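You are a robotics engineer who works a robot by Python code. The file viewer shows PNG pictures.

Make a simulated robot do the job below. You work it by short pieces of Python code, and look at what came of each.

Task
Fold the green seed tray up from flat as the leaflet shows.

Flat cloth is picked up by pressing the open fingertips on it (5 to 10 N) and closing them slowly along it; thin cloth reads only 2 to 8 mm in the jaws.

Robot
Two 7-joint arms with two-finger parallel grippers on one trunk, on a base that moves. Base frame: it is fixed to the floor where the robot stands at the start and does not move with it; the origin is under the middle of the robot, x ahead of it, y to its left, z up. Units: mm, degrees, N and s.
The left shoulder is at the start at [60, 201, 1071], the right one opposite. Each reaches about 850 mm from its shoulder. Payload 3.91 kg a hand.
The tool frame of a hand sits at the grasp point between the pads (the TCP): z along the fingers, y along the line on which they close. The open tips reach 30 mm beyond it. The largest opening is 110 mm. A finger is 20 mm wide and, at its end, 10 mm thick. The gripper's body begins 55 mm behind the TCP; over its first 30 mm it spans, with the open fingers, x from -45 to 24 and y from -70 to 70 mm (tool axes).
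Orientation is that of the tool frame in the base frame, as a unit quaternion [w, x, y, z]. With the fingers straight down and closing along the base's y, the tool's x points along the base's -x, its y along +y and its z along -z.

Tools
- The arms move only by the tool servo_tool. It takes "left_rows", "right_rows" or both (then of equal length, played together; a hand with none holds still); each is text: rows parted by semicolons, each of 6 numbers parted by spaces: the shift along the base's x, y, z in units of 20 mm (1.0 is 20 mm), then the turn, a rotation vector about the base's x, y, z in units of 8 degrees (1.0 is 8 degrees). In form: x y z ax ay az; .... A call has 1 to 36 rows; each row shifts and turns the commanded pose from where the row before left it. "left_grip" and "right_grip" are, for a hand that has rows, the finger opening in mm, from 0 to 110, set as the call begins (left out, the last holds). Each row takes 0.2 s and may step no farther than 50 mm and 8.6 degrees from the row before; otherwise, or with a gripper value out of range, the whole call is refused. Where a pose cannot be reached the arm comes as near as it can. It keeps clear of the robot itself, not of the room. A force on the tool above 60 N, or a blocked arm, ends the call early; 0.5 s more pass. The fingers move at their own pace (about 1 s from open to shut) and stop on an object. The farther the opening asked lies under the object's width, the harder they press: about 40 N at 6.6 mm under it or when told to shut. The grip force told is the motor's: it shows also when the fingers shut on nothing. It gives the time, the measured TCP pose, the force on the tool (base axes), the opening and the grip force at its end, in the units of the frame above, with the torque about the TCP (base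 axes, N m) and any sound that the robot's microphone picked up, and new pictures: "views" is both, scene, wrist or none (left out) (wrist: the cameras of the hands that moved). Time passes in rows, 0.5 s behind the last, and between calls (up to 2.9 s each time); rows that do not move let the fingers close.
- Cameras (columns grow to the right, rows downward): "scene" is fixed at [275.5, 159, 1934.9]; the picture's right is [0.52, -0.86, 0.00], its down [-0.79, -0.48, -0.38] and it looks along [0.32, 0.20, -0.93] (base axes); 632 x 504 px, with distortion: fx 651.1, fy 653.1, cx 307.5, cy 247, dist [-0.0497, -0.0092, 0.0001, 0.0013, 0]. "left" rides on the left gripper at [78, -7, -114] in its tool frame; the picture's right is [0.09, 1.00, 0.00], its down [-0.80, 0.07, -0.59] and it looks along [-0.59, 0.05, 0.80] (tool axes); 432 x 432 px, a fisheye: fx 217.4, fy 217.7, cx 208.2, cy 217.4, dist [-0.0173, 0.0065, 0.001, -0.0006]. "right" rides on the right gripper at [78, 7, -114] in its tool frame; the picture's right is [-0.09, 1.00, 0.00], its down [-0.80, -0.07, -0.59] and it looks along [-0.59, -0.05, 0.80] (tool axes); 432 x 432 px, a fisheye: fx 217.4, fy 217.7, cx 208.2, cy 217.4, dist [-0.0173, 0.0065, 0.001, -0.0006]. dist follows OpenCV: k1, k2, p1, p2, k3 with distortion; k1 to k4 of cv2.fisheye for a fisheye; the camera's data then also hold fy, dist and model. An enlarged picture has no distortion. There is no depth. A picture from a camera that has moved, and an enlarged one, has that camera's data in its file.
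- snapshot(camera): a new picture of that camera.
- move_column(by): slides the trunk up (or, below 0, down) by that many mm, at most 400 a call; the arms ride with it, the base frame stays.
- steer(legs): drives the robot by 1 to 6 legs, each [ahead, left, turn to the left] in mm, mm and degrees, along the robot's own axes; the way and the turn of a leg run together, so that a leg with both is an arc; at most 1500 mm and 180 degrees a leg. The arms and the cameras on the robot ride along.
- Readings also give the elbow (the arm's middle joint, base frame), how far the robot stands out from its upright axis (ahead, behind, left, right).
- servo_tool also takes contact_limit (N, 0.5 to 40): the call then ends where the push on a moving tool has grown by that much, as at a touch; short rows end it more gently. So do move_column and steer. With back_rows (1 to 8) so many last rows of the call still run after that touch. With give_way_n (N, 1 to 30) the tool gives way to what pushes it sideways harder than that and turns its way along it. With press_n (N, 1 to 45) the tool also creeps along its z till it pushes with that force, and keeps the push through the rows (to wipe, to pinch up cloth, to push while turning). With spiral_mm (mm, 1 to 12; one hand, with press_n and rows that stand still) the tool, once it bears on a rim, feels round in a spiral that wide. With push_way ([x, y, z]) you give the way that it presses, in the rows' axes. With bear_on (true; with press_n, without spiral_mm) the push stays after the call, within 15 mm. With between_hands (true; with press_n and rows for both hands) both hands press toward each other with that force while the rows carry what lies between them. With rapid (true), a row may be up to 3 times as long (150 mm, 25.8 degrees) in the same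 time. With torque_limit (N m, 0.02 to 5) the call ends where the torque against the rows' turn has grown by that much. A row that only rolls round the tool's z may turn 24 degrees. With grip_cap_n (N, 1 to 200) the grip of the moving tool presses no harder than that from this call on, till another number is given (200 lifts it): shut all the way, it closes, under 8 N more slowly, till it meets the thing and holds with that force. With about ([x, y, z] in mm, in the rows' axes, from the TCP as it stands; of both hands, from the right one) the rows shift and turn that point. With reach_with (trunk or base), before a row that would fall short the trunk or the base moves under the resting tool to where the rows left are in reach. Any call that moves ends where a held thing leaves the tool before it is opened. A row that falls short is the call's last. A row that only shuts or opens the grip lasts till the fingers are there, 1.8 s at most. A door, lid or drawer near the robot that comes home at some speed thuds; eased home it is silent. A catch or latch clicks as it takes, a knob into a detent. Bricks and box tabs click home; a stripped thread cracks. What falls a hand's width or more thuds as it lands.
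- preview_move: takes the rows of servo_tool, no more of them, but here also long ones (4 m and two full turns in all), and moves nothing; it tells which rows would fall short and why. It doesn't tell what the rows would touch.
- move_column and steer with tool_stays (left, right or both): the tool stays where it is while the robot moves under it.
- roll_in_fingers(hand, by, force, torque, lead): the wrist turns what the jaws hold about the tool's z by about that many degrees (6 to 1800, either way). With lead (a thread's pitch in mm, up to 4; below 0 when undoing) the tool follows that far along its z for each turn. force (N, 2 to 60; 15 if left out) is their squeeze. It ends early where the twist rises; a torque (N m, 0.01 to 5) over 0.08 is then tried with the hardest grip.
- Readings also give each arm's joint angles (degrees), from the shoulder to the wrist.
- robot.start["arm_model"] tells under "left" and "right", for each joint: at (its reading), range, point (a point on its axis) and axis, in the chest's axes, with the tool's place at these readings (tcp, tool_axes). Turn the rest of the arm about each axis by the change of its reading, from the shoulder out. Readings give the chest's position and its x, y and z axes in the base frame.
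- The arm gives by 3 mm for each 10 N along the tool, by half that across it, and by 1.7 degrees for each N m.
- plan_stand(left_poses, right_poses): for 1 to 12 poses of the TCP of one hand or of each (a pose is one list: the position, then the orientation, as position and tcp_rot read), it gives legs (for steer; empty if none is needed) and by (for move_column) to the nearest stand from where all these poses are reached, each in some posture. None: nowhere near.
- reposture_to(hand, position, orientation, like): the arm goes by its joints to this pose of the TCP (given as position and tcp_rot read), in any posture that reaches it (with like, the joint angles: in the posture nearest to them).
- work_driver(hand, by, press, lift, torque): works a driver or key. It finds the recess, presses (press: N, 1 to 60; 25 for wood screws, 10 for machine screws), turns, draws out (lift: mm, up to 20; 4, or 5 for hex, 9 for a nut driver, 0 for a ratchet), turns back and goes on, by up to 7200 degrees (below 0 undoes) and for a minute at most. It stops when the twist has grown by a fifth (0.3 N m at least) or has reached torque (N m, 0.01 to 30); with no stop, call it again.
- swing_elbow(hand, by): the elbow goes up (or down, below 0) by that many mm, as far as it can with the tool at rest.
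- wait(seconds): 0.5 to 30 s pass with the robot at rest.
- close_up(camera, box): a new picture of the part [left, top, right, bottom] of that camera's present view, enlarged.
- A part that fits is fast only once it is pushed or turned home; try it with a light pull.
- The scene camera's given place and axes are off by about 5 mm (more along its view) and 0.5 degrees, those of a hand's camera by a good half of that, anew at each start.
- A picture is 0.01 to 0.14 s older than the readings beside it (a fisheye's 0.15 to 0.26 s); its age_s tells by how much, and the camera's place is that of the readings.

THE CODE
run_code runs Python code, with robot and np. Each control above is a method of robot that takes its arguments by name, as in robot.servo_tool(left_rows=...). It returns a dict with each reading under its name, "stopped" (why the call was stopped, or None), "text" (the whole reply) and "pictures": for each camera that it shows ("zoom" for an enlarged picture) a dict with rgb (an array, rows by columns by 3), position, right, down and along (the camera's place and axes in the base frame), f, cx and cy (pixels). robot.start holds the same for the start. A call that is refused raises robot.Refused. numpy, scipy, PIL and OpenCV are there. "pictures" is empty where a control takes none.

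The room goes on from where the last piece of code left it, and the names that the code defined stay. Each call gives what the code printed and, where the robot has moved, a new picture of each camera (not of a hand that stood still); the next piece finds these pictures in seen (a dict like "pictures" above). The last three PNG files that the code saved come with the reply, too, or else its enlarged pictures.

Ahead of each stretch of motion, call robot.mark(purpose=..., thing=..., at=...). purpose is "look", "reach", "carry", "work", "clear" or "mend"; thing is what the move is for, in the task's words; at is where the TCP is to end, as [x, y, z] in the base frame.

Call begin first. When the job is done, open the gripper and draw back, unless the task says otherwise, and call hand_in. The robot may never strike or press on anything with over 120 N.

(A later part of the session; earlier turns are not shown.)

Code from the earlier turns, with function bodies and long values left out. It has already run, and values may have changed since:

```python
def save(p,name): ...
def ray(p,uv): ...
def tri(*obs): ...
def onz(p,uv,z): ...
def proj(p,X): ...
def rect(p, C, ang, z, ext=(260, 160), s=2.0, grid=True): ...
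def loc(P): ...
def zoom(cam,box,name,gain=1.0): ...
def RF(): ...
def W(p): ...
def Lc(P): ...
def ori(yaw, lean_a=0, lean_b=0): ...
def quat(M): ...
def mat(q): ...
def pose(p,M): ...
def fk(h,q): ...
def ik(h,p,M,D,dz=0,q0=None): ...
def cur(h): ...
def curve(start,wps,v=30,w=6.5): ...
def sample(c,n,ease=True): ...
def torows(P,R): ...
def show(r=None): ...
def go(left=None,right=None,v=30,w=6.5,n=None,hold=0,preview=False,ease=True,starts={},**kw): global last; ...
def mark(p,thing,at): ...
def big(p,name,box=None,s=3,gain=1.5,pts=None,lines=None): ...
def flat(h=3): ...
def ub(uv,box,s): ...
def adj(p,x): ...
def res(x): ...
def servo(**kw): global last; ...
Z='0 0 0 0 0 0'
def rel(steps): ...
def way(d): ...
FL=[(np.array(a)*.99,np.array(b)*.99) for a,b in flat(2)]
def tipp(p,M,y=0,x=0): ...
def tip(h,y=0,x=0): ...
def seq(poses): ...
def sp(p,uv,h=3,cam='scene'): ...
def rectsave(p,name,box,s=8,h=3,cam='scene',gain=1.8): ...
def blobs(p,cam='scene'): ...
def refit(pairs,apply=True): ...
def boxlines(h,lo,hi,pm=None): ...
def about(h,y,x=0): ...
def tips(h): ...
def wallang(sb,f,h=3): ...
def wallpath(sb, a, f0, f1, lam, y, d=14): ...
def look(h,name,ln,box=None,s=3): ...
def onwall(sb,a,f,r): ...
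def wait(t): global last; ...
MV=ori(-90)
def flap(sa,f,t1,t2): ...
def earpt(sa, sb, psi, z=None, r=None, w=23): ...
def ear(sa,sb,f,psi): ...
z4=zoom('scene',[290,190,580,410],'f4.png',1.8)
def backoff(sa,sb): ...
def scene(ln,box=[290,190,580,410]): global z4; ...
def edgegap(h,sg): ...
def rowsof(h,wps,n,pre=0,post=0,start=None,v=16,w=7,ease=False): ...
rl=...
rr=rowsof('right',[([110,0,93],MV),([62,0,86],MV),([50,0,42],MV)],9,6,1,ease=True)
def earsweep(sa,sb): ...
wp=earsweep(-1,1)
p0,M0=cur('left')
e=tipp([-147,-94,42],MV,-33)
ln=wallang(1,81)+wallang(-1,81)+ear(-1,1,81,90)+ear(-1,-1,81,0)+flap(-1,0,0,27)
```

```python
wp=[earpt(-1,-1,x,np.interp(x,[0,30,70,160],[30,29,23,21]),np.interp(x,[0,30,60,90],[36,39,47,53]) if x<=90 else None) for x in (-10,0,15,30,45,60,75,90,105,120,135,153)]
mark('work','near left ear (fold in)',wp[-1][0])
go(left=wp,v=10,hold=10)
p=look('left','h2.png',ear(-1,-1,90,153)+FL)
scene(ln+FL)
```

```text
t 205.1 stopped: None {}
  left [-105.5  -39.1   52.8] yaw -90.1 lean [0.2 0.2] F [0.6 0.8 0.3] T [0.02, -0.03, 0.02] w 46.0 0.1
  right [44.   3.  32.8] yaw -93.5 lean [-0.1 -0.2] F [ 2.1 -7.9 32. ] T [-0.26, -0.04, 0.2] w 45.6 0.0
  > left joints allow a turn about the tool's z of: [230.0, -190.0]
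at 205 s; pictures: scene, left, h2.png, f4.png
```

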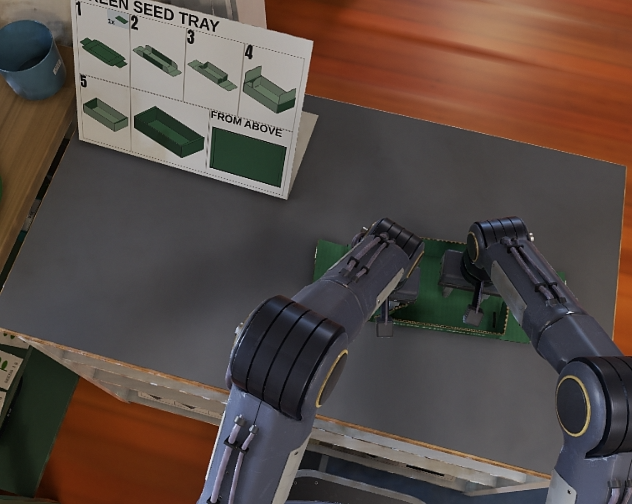

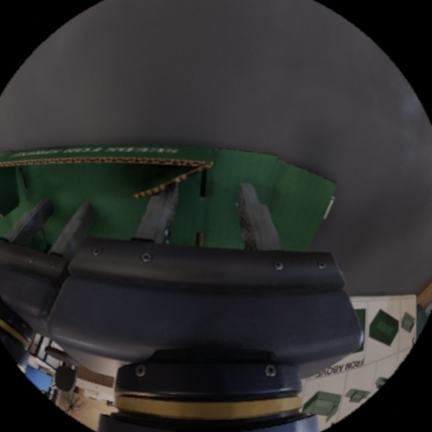

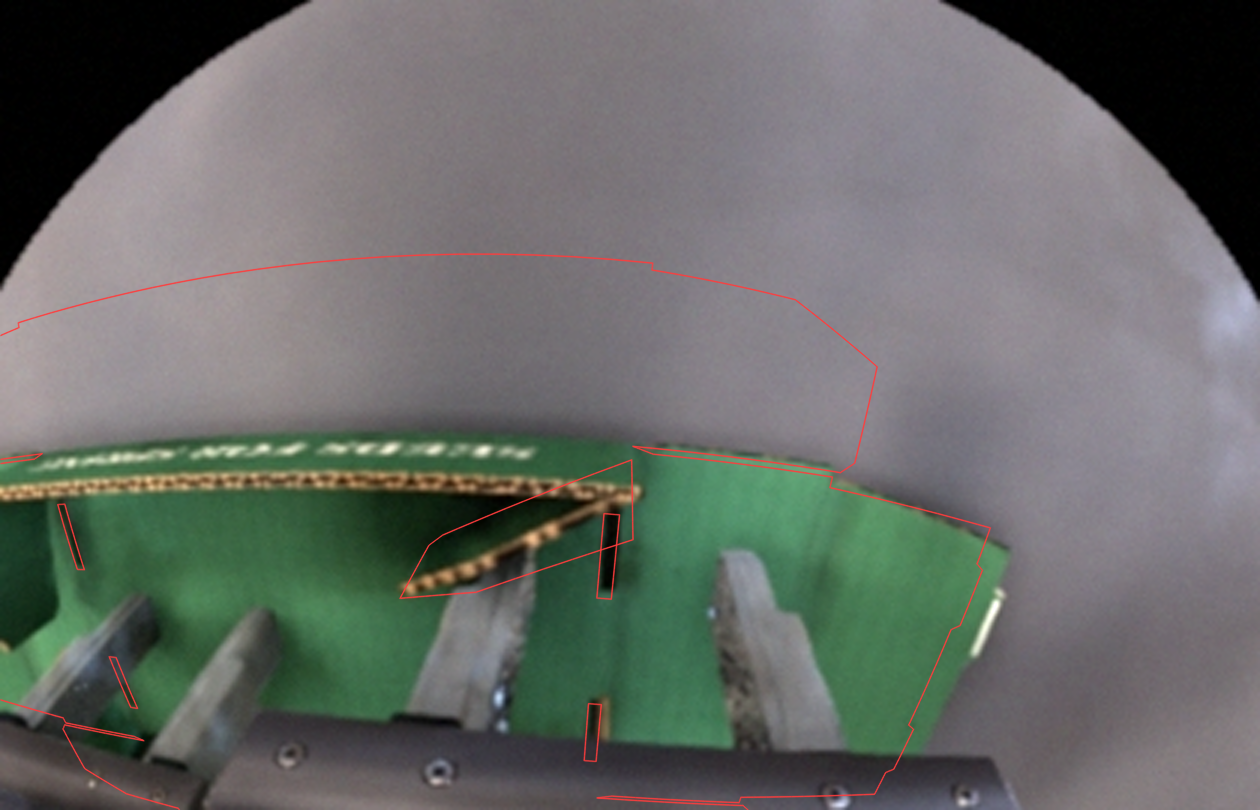

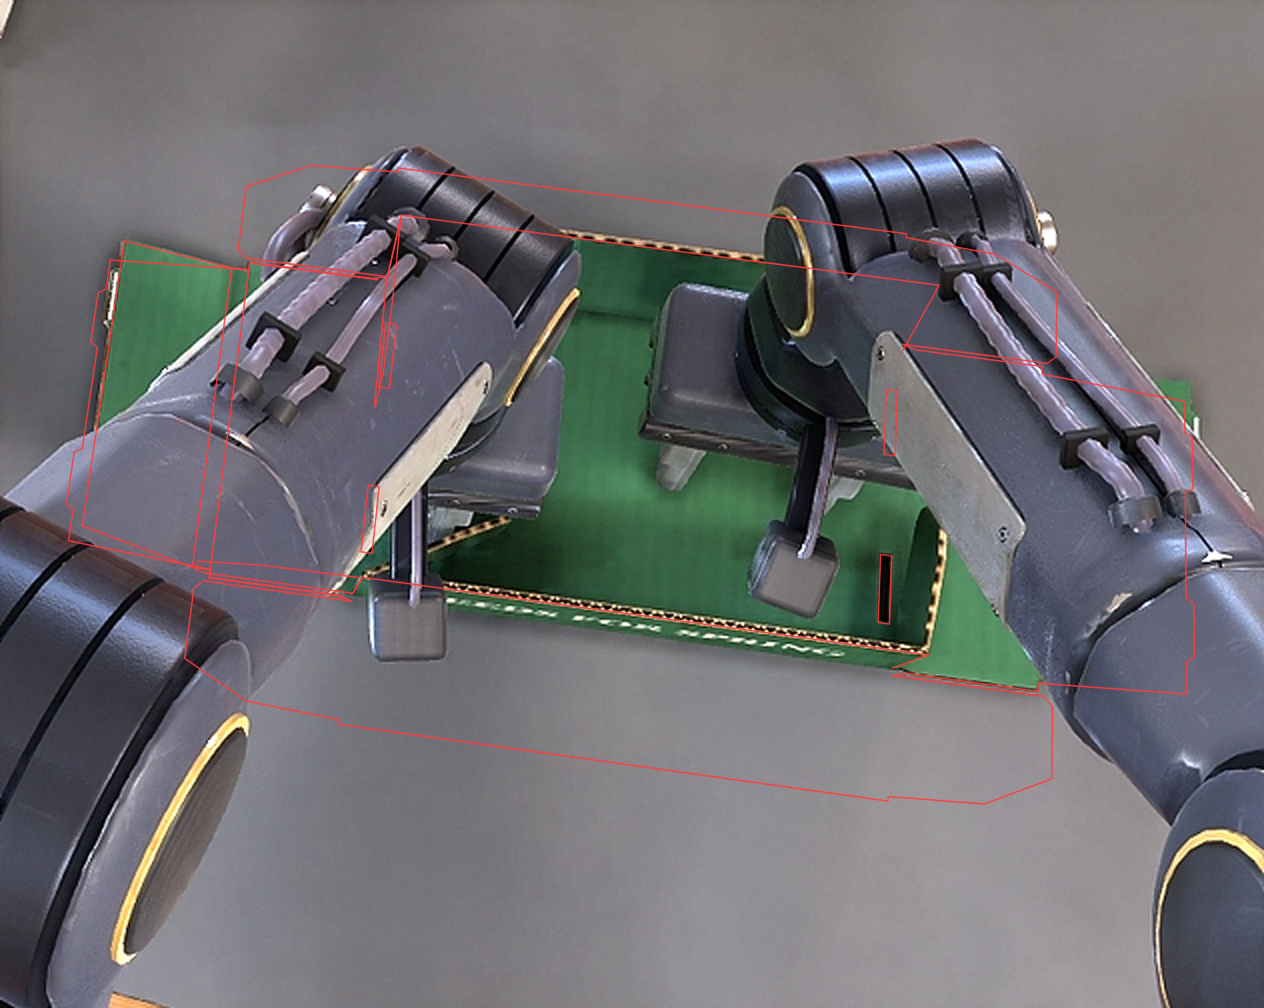

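```python
M3=ori(-90,-3);e=tipp([-219,0,24],M3,-33)
mark('reach','left end wall',e[0])
go(left=backoff(-1,-1)[:3]+[tipp([-122,-14,42],MV,-33),tipp([-205,0,38],M3,-33),e],v=18,hold=1)
tips('left')
ln=wallang(1,81)+wallang(-1,81)+ear(-1,1,81,90)+ear(-1,-1,81,90)+flap(-1,0,0,27)
scene(ln+FL);look('left','h1.png',ln+FL);
```

```text
t 207.7 stopped: None {}
  left [-252.3   -0.8   51.5] yaw -89.9 lean [-2.8 -0.4] F [ 0.3 -0.7  0.2] T [0.01, 0.01, -0.01] w 46.0 0.2
  right [43.9  3.  32.8] yaw -93.5 lean [-0.1 -0.2] F [ 2.7 -8.8 32. ] T [-0.28, -0.0, 0.11] w 45.6 0.0
  > left joints allow a turn about the tool's z of: [210.0, -210.0]
  tips +y,-y [-273.9   -0.7   20.5] [-227.9   -0.6   22.7]
at 208 s; pictures: scene, left, f4.png, h1.png
```

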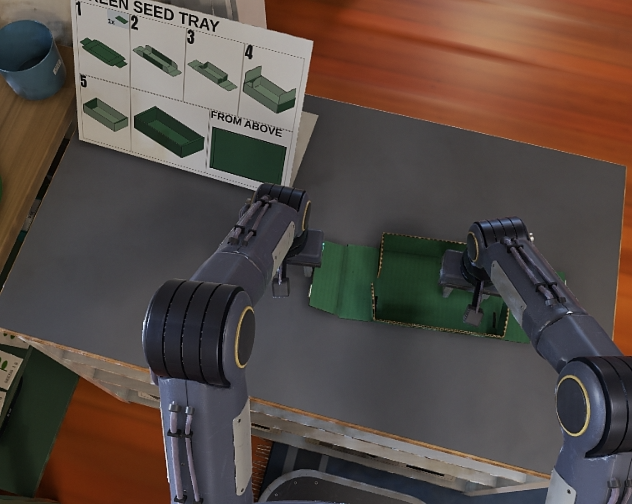

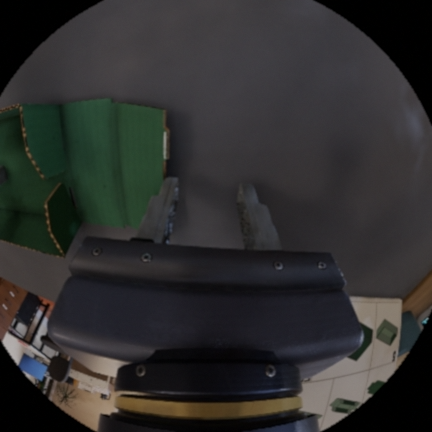

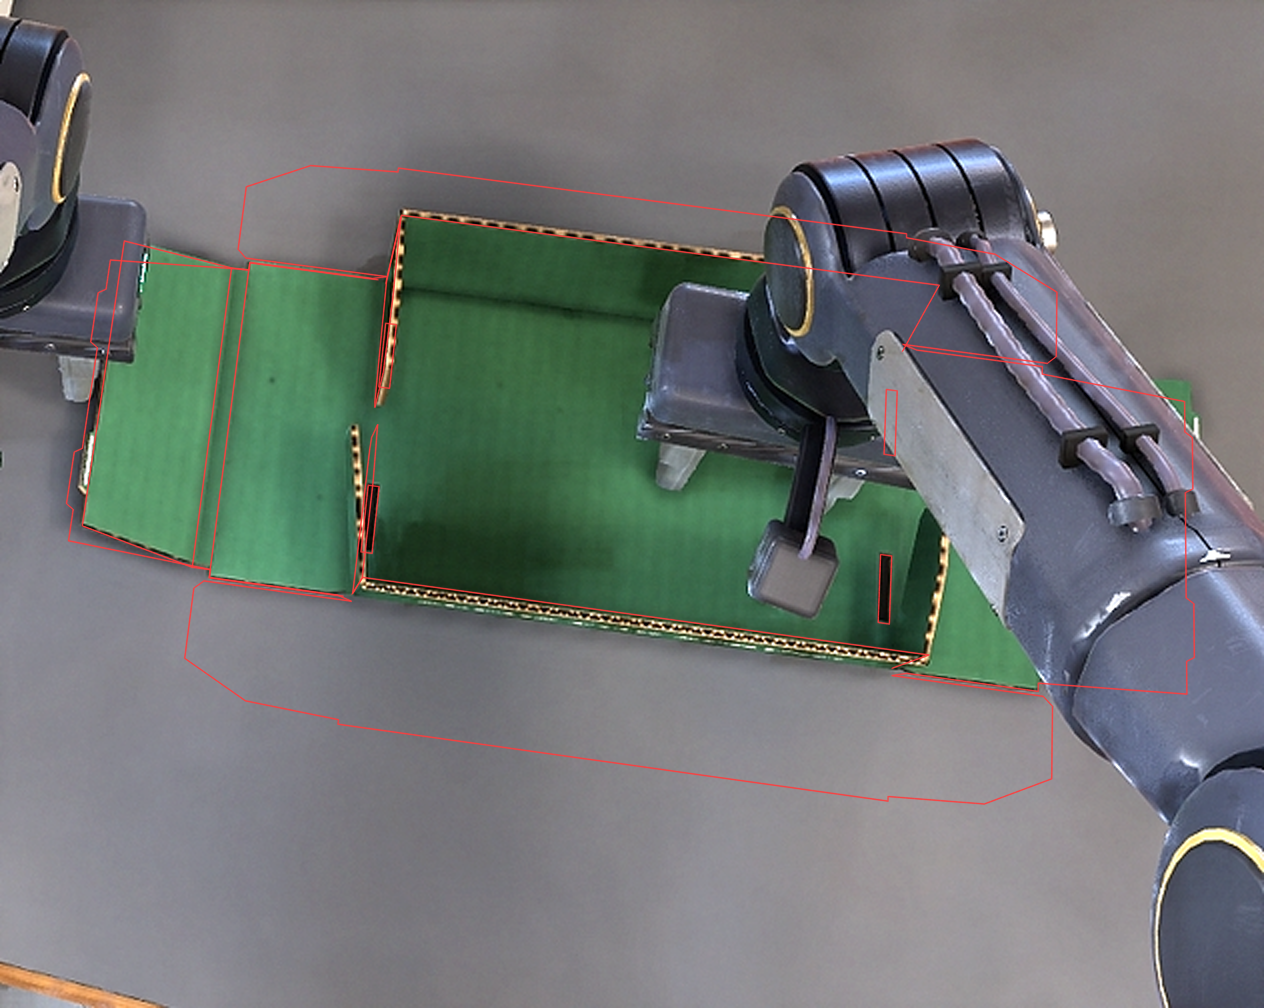

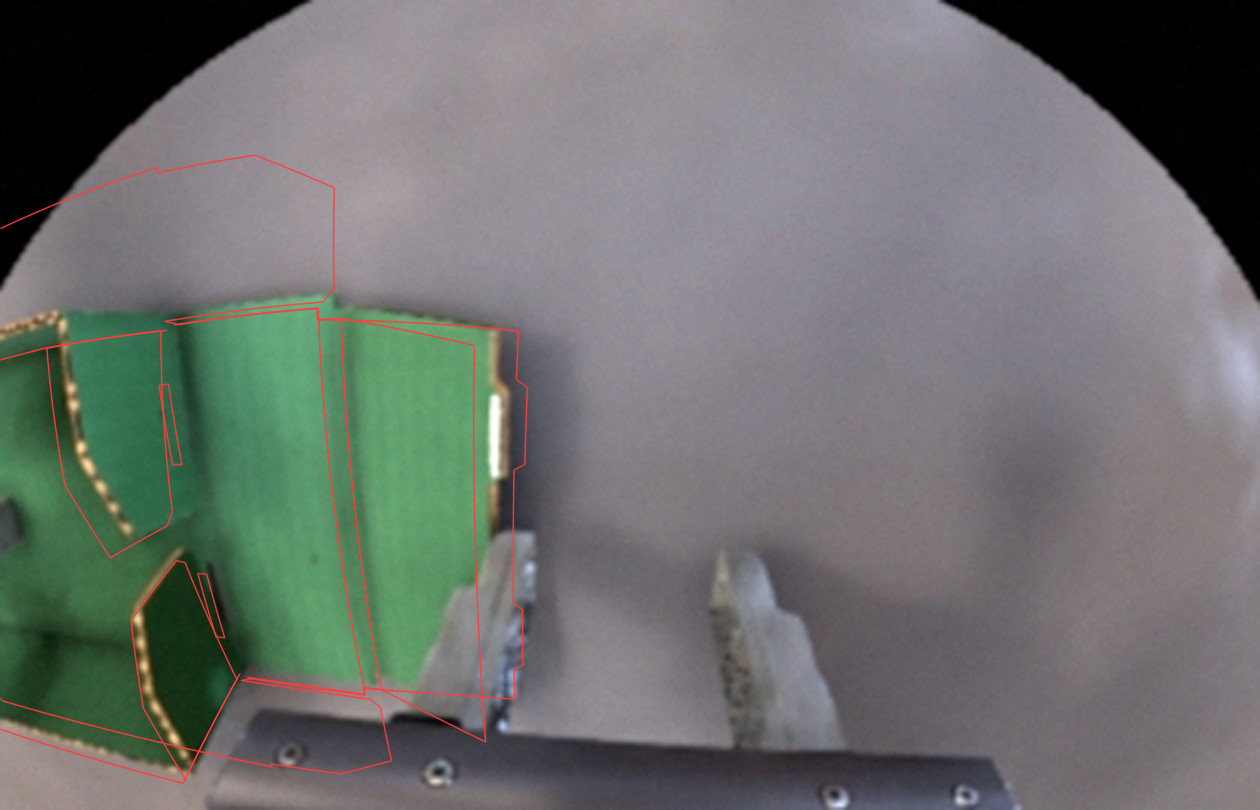

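```python
def dirv(t): return np.array([np.cos(np.radians(t)),np.sin(np.radians(t))])
def split(t,s2): 
    t1=np.interp(t,[s2,60,90,110,180],[0,(60-s2)*.55,42,56,90]);return t1,t-t1
def flappt(sa,f,beta,lam,d,s2,w=23):
    t1,t2=split(beta-f,s2);H=np.array([108.5,1.5])+53*dirv(f)+7.1*dirv(f+t1);r=dirv(beta);n=dirv(beta-90);M=ori(-90,sa*lam)
    if beta<90-lam: q=H+49.7*r+1.5*n-(49.7-d)*dirv(90-lam);y=w+10
    elif beta<=180-lam: q=H+d*r+1.5*n;y=w+10
    else: q=H+(d-10)*r+1.5*n;y=w
    return tipp([sa*q[0],0,q[1]],M,sa*y)
cfg=[(0,27,3),(0,42,8),(7,56,13),(18,72,15),(32,88,15),(50,108,15)]
wp=[flappt(-1,f,b,l,37,27) for f,b,l in cfg]
p0,M0=cur('left')
mark('work','left end wall (fold up)',flappt(-1,91,150,15,37,27)[0])
go(left=[tipp([-215,0,11],M3,-33)]+wp,starts={'left':(p0+[1.5,1,0],M0)},v=7,w=4,hold=1)
tips('left')
ln=flap(-1,50,*split(58,27))
look('right','h2.png',ln+FL,[150,40,432,300],4);look('left','h1.png',ln+FL);
```

```text
t 211.5 stopped: None {}
  left [-177.4   -0.3  104.9] yaw -90.0 lean [-15.    0.2] F [-1.9  0.4  1.3] T [-0.01, -0.01, -0.01] w 45.9 0.1
  right [43.   1.5 32.2] yaw -93.5 lean [-0.1 -0.2] F [ 2.7 -7.6 32.3] T [-0.27, -0.02, 0.2] w 45.6 0.1
  > left joints allow a turn about the tool's z of: [220.0, -210.0]
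  tips +y,-y [-191.8   -0.5   70. ] [-147.5   -0.4   81.9]
at 212 s; pictures: scene, left, h2.png, h1.png
```

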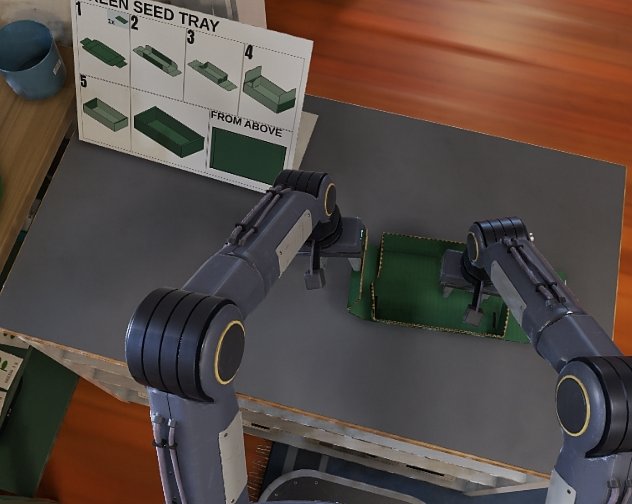

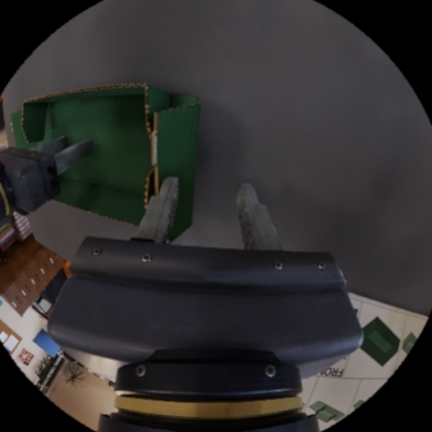

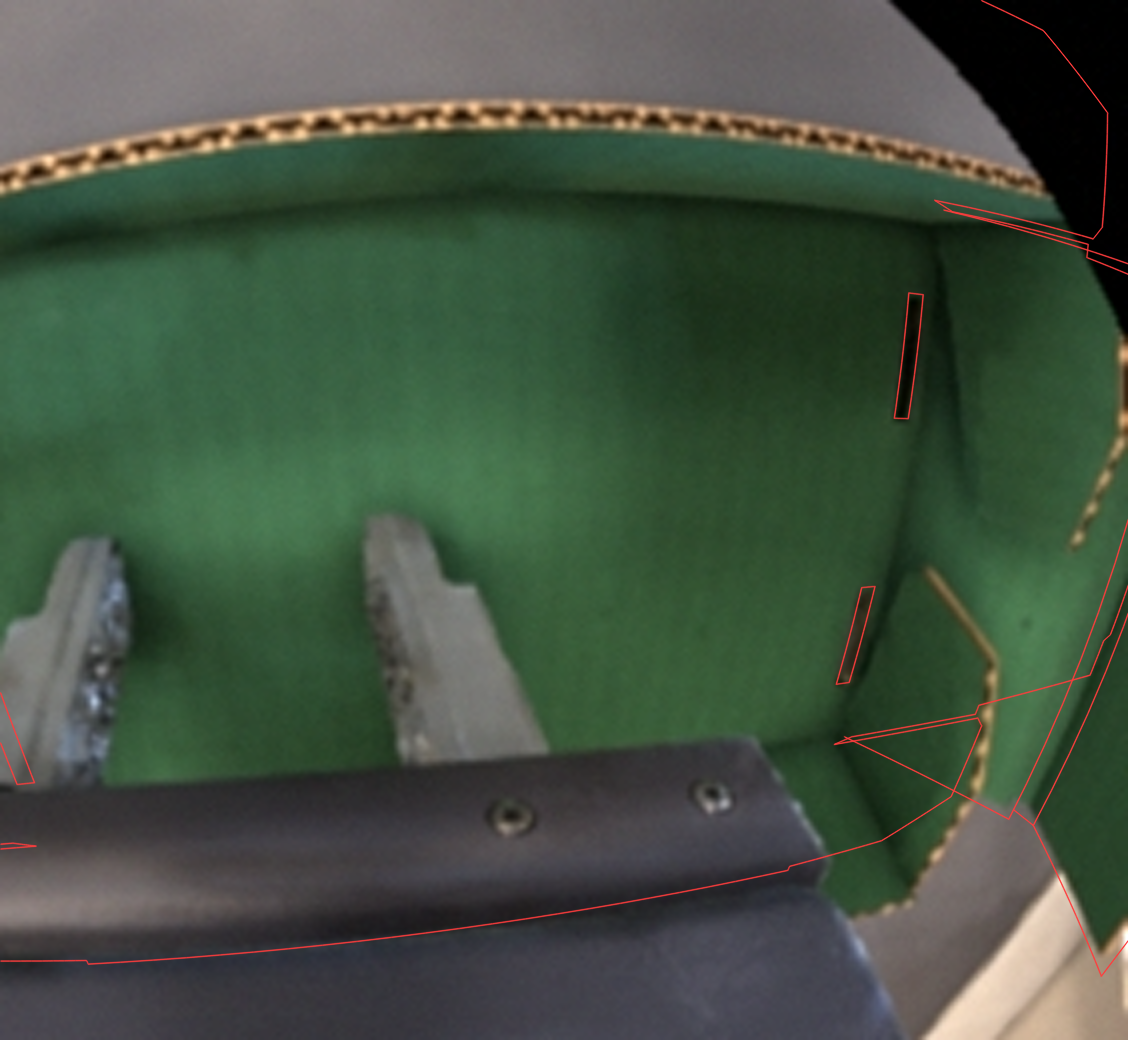

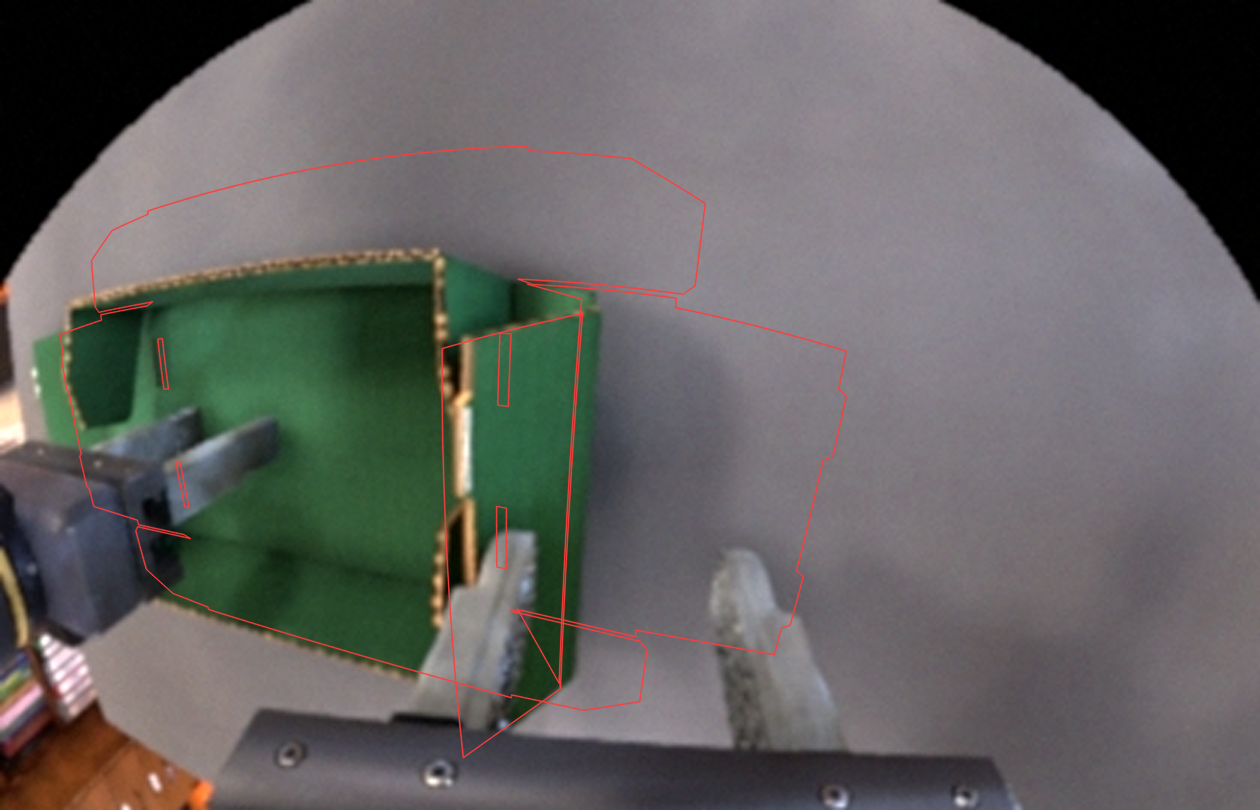

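```python
wp=[flappt(-1,f,b,15,37,27) for f,b in ((70,126),(86,141),(94,151))]
go(left=wp,v=9,hold=2)
tips('left')
ln=flap(-1,90,*split(58,27))
look('right','h2.png',ln+FL,[150,40,432,300],4);look('left','h1.png',ln+FL);scene(ln+FL)
```

```text
t 213.8 stopped: None {}
  left [-110.2   -0.3  102.5] yaw -90.0 lean [-15.2   0. ] F [-0.1 -1.7  2.2] T [-0.0, -0.03, 0.0] w 46.2 0.1
  right [43.   1.5 32.2] yaw -93.5 lean [-0.1 -0.2] F [ 1.5 -7.2 31.1] T [-0.25, -0.02, 0.17] w 45.6 0.1
  > left joints allow a turn about the tool's z of: [220.0, -200.0]
  tips +y,-y [-124.6   -0.3   67.5] [-80.   -0.3  79.7]
at 214 s; pictures: scene, left, h2.png, h1.png, f4.png
```

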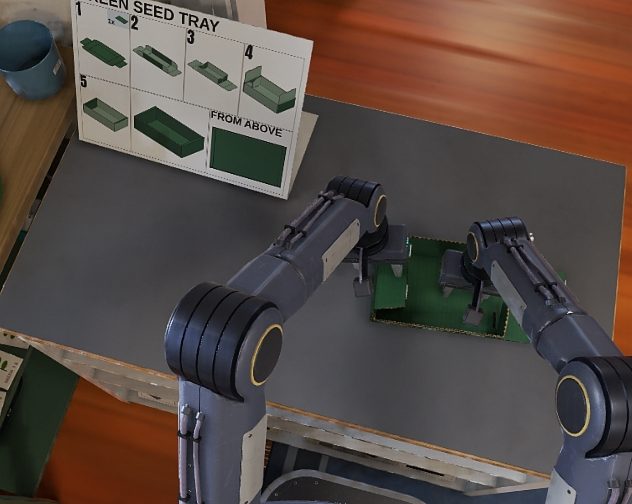

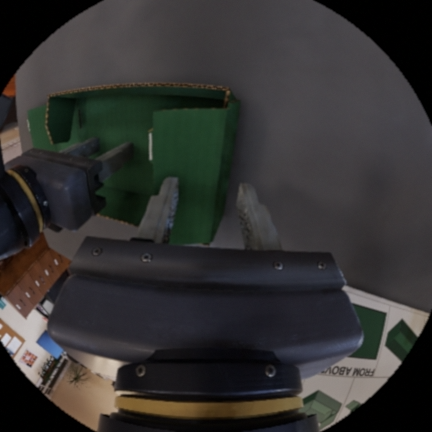

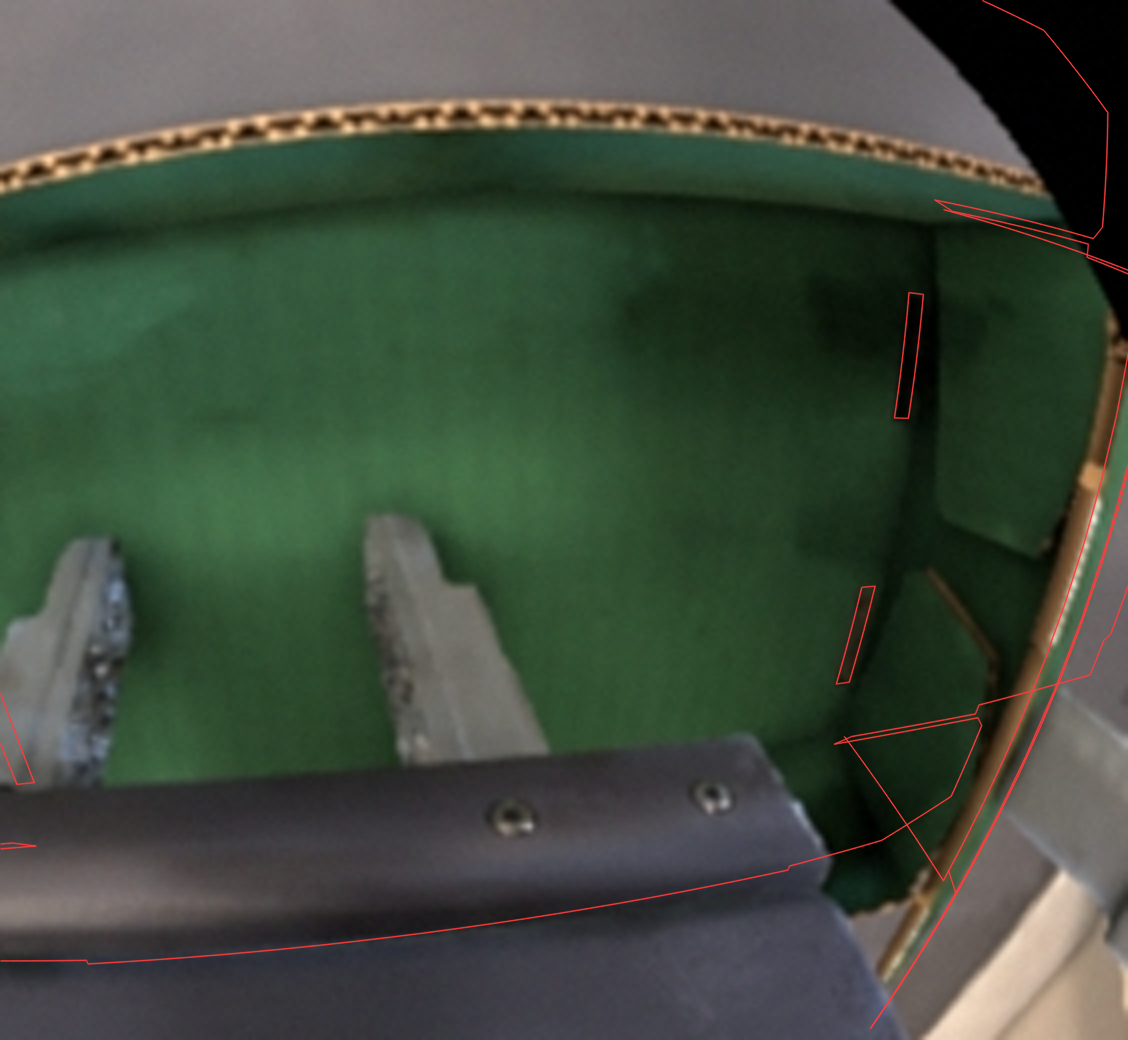

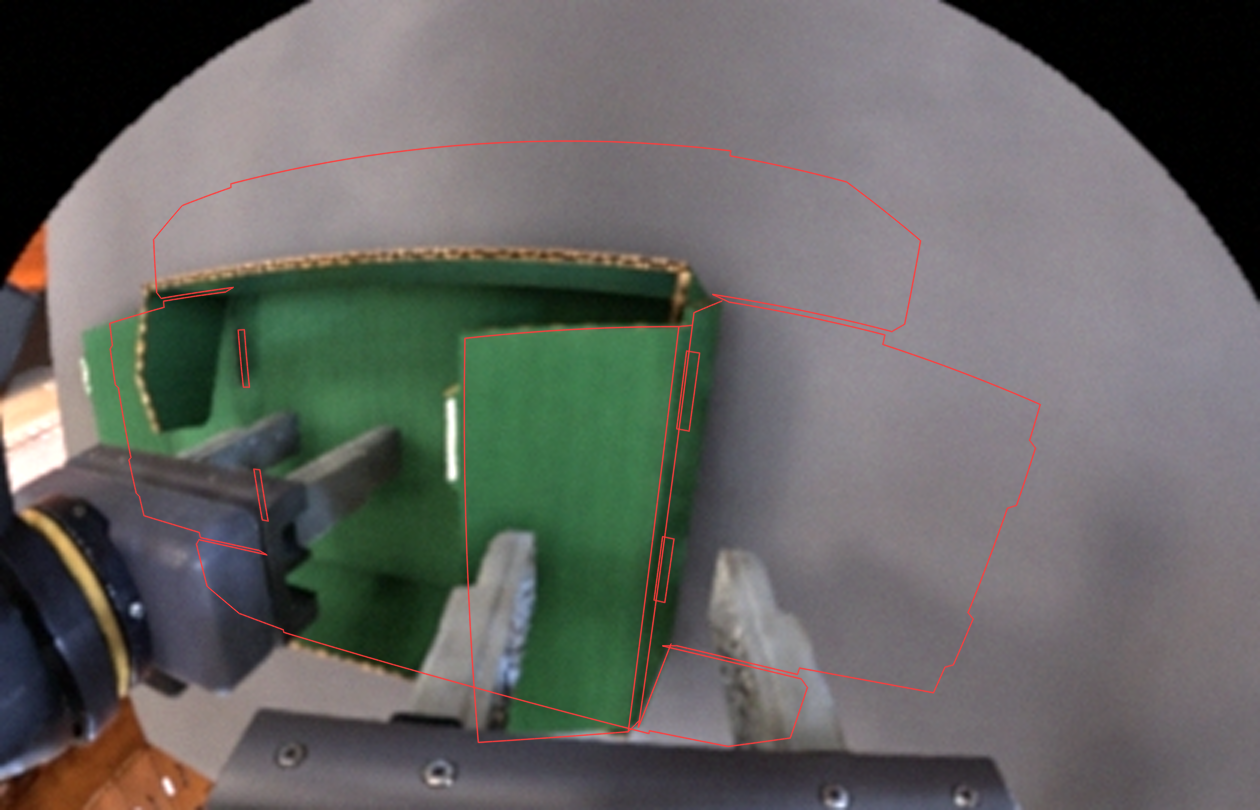

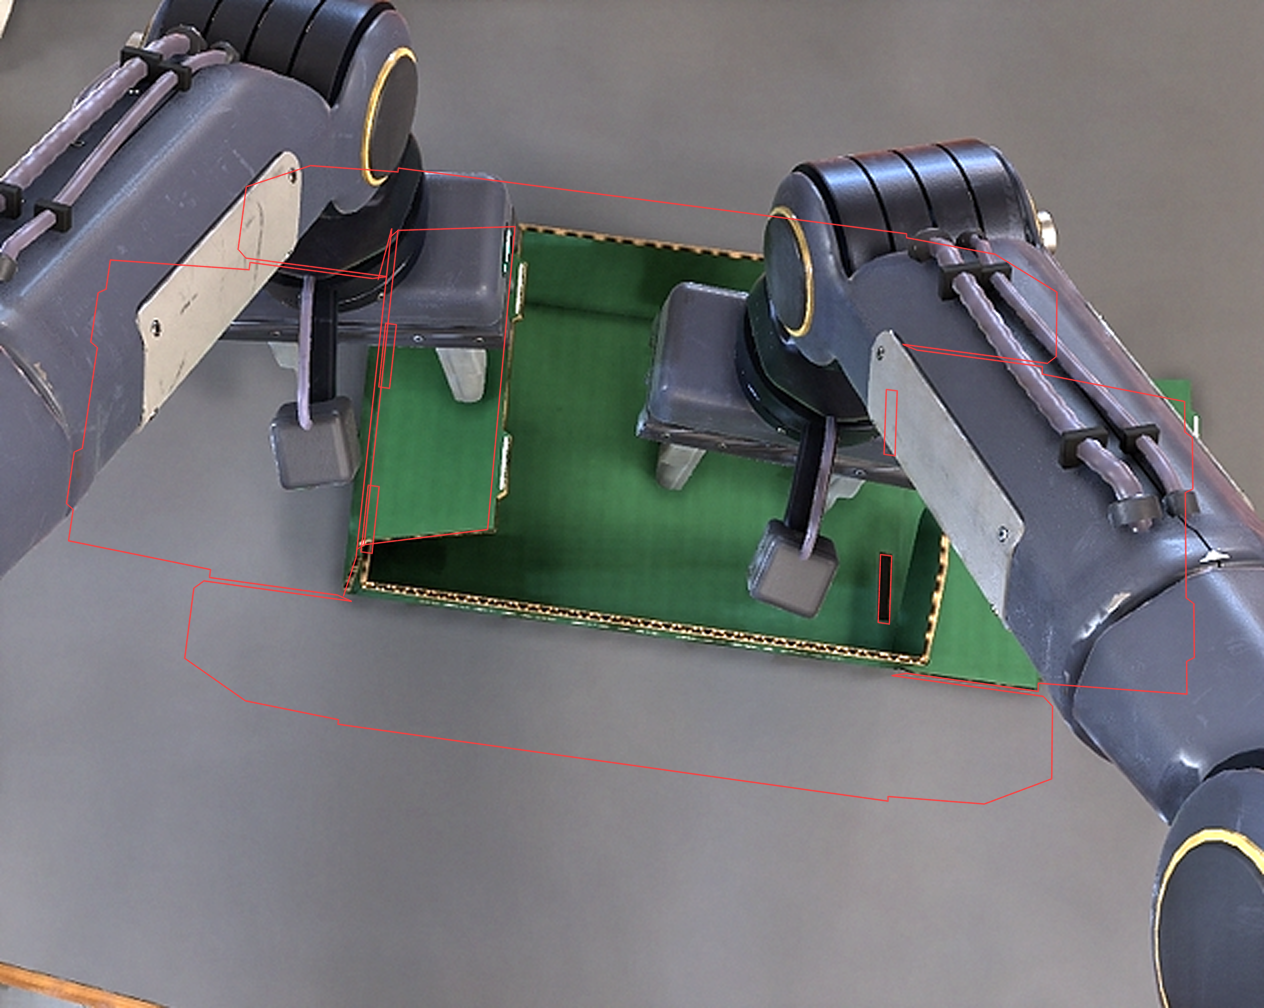

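```python
p1,M1=cur('right');M3r=ori(-90,3);e=tipp([221,0,25],M3r,33)
mark('reach','right end wall (left hand holds the floor)',e[0])
rl=rowsof('left',[tipp([-100,0,91],ori(-90,-12),-33),tipp([-128,0,95],ori(-90,-8),-33),tipp([-146,0,104],ori(-90,-4),-33),tipp([-136,0,114],MV,-33),([-105,0,142],MV),([-62,0,112],MV),([-50,0,75],MV),([-50,0,42],MV)],20,0,1,ease=True)
rr=rowsof('right',[([48,1,70],MV),([70,0,94],MV),([150,0,94],MV),tipp([205,0,42],M3r,33),e],13,7,1,start=(p1+[0,1,-9.5],M1),ease=True)
print(robot.preview_move(left_rows=rl,right_rows=rr)['text'])
servo(left_rows=rl,right_rows=rr)
tips('right')
ln=wallang(1,81)+wallang(-1,79)+flap(1,0,0,21)+flap(-1,47,3,27)
scene(ln+FL);look('right','h2.png',ln+FL);look('left','h1.png',ln+FL);
```

```text
every row is in reach
t 218.3 stopped: None {}
  left [-49.9   0.   40.1] yaw -89.8 lean [-0.2 -0.2] F [0.9 0.4 0. ] T [-0.02, 0.01, -0.04] w 46.0 0.2
  right [257.7  -2.6  48.2] yaw -90.3 lean [ 2.9 -0. ] F [-0.3  0.5 -1.3] T [-0.0, -0.01, 0.05] w 45.6 0.1
  > left joints allow a turn about the tool's z of: [230.0, -180.0]
  > right joints allow a turn about the tool's z of: [220.0, -190.0]
  tips +y,-y [233.4  -2.4  19.4] [279.   -2.7  17.1]
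at 218 s; pictures: scene, right, left, f4.png, h2.png, h1.png
```

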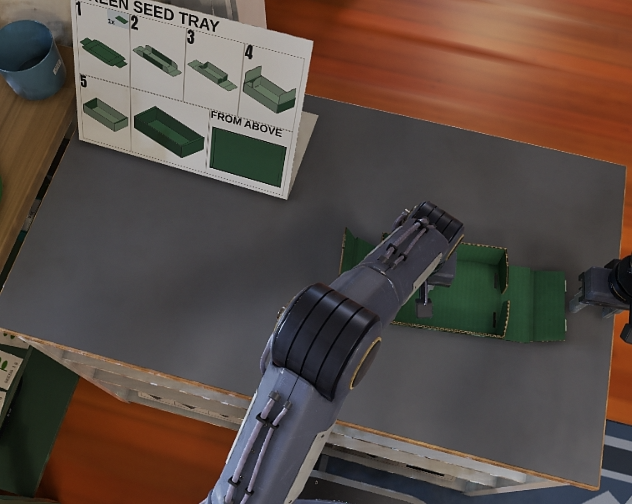

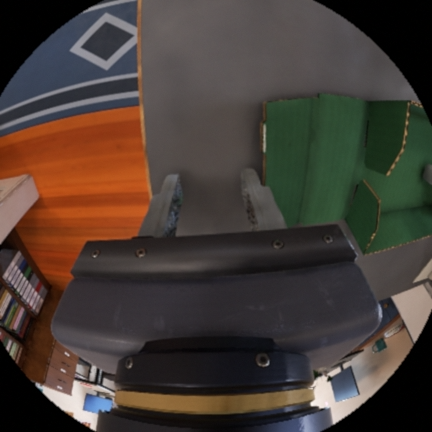

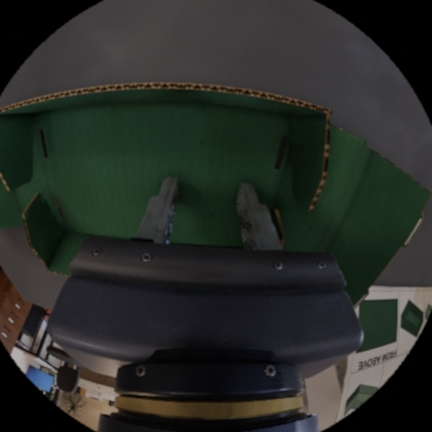

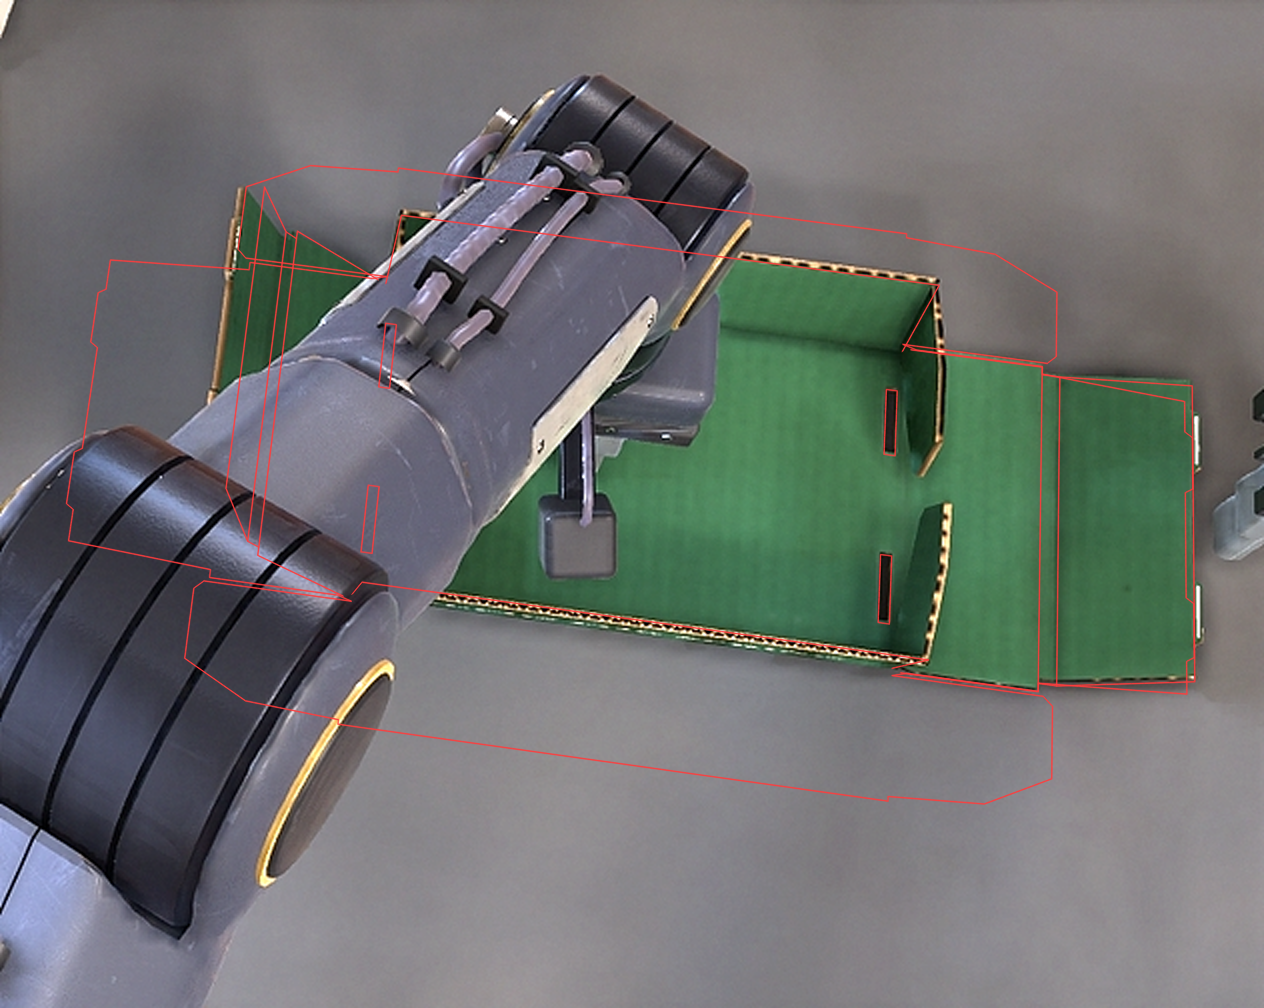

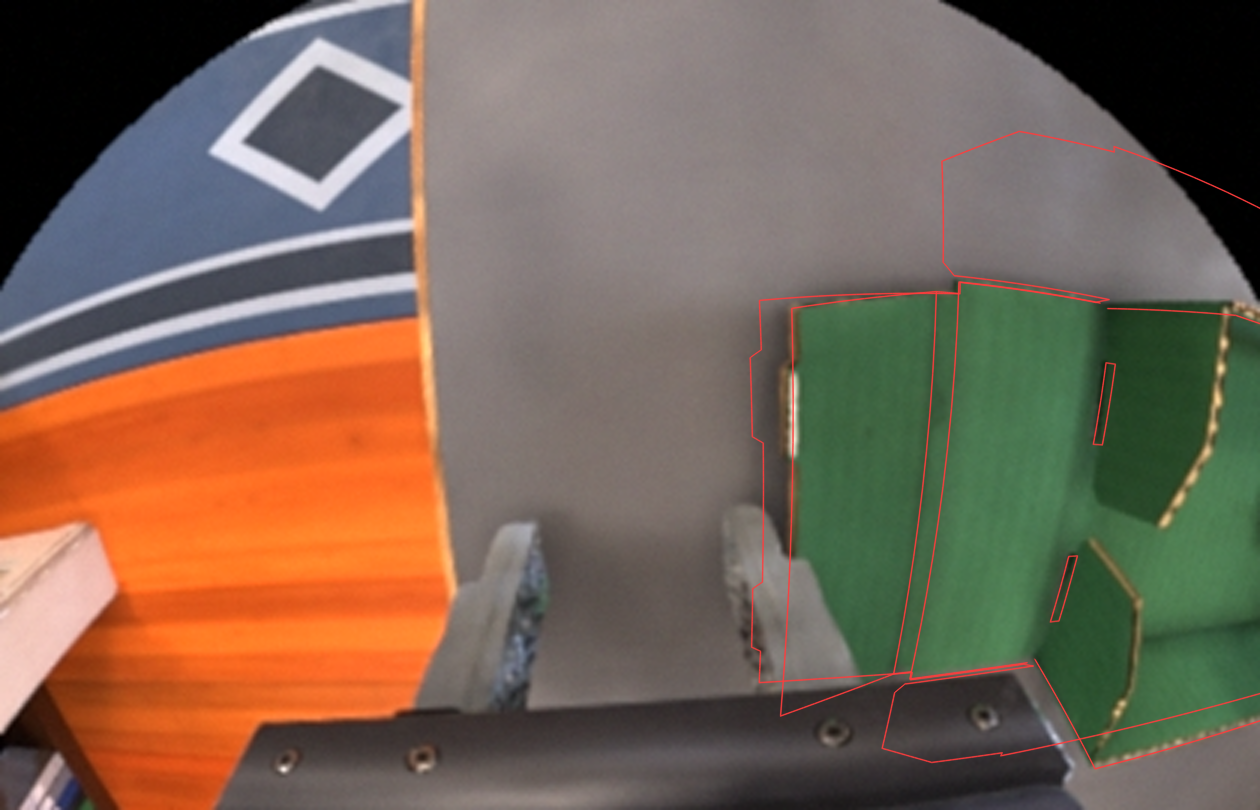

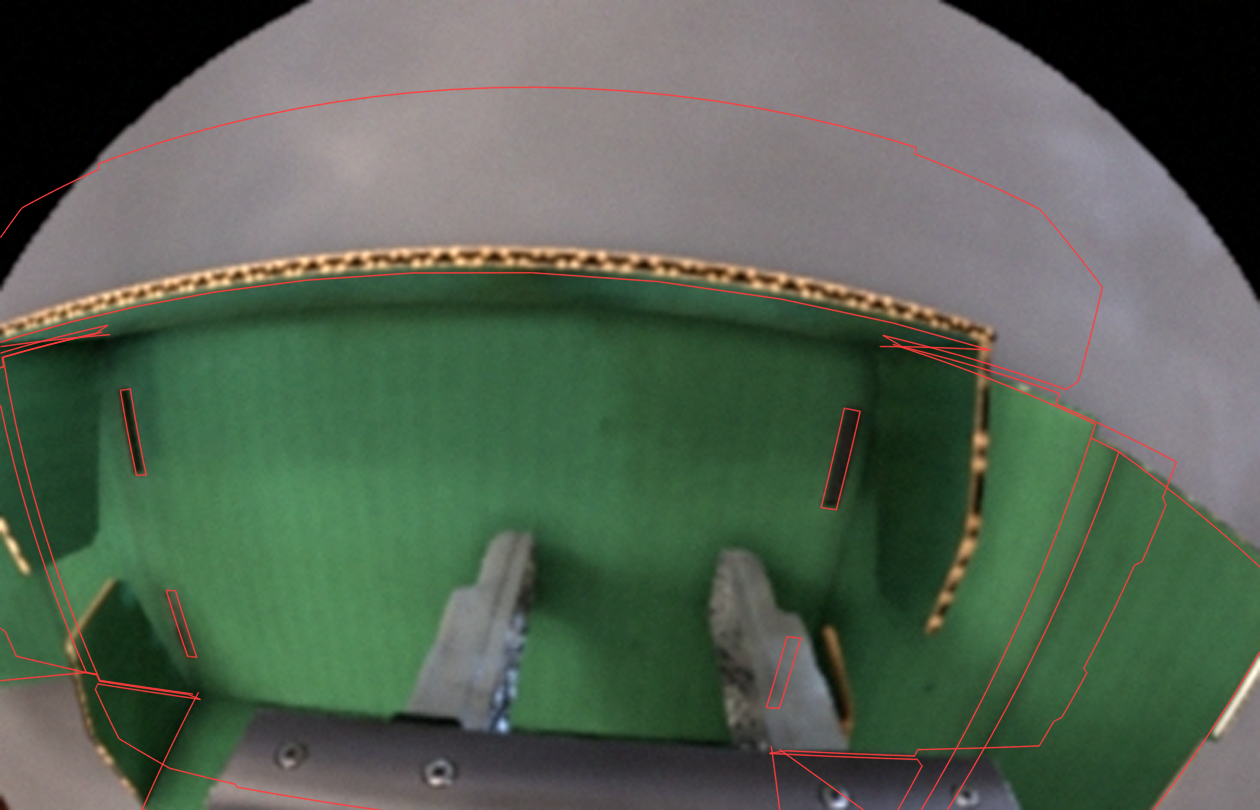

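```python
mark('reach','green seed tray (hold its floor)',[-50,0,33])
servo(left_rows=rel([[0,0,-3.5]]*4),contact_limit=3)
servo(left_rows='; '.join([Z]*2),press_n=22,push_way=[0,0,-1],bear_on=True)
cfg=[(0,21,3),(0,31,5),(0,42,9),(7,56,13),(18,72,15),(32,88,15),(50,108,15)]
wp=[flappt(1,f,b,l,38.7,21) for f,b,l in cfg];wp=[(p+[-1.0,0,0],M) for p,M in wp]
mark('work','right end wall (fold up)',flappt(1,94,151,15,38.7,21)[0])
go(right=[tipp([218,0,9],M3r,33)]+wp,v=7,w=4,hold=1)
tips('right')
ln=flap(1,50,*split(58,21))
look('right','h2.png',ln+FL);scene(ln+FL)
```

```text
t 219.6 stopped: stopped in row 4 (left hand): the force on the tool changed by as much as was asked; the commanded pose now lies on the row's line, as far along as the tool got {}
  left [-51.2   0.1  32.8] yaw -89.9 lean [-0.  -0.2] F [-0.9  0.1  2.6] T [-0.01, 0.05, 0.0] w 46.0 0.0
  right [257.   -1.9  48. ] yaw -90.4 lean [2.8 0. ] F [-0.4 -0.1  0.6] T [-0.01, 0.03, 0.03] w 45.6 0.0
  > left joints allow a turn about the tool's z of: [230.0, -180.0]
  > stopped in row 4 (left hand): the force on the tool changed by as much as was asked; the commanded pose now lies on the row's line, as far along as the tool got
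t 220.2 stopped: None {}
  left [-51.1  -0.   32.6] yaw -89.9 lean [-0.1 -0.4] F [-3.  -2.3 19.2] T [-0.13, 0.18, -0.02] w 46.0 0.1
  right [256.7  -2.4  49.4] yaw -90.3 lean [ 2.8 -0.1] F [ 0.2 -0.2  0.4] T [0.01, -0.0, 0.0] w 45.6 0.1
  > left joints allow a turn about the tool's z of: [230.0, -180.0]
t 224.3 stopped: None {}
  left [-51.    0.2  32.6] yaw -89.9 lean [ 0.1 -0.2] F [-4.2 -3.  22.4] T [-0.14, 0.13, -0.02] w 46.0 0.3
  right [173.7   0.6 106.3] yaw -89.8 lean [15.3  0.1] F [ 0.7 -1.8  0.8] T [-0.03, -0.02, 0.05] w 45.5 0.0
  > right joints allow a turn about the tool's z of: [210.0, -190.0]
  tips +y,-y [143.9   0.5  83.4] [187.8   0.6  71.4]
at 224 s; pictures: scene, right, left, h2.png, f4.png
```

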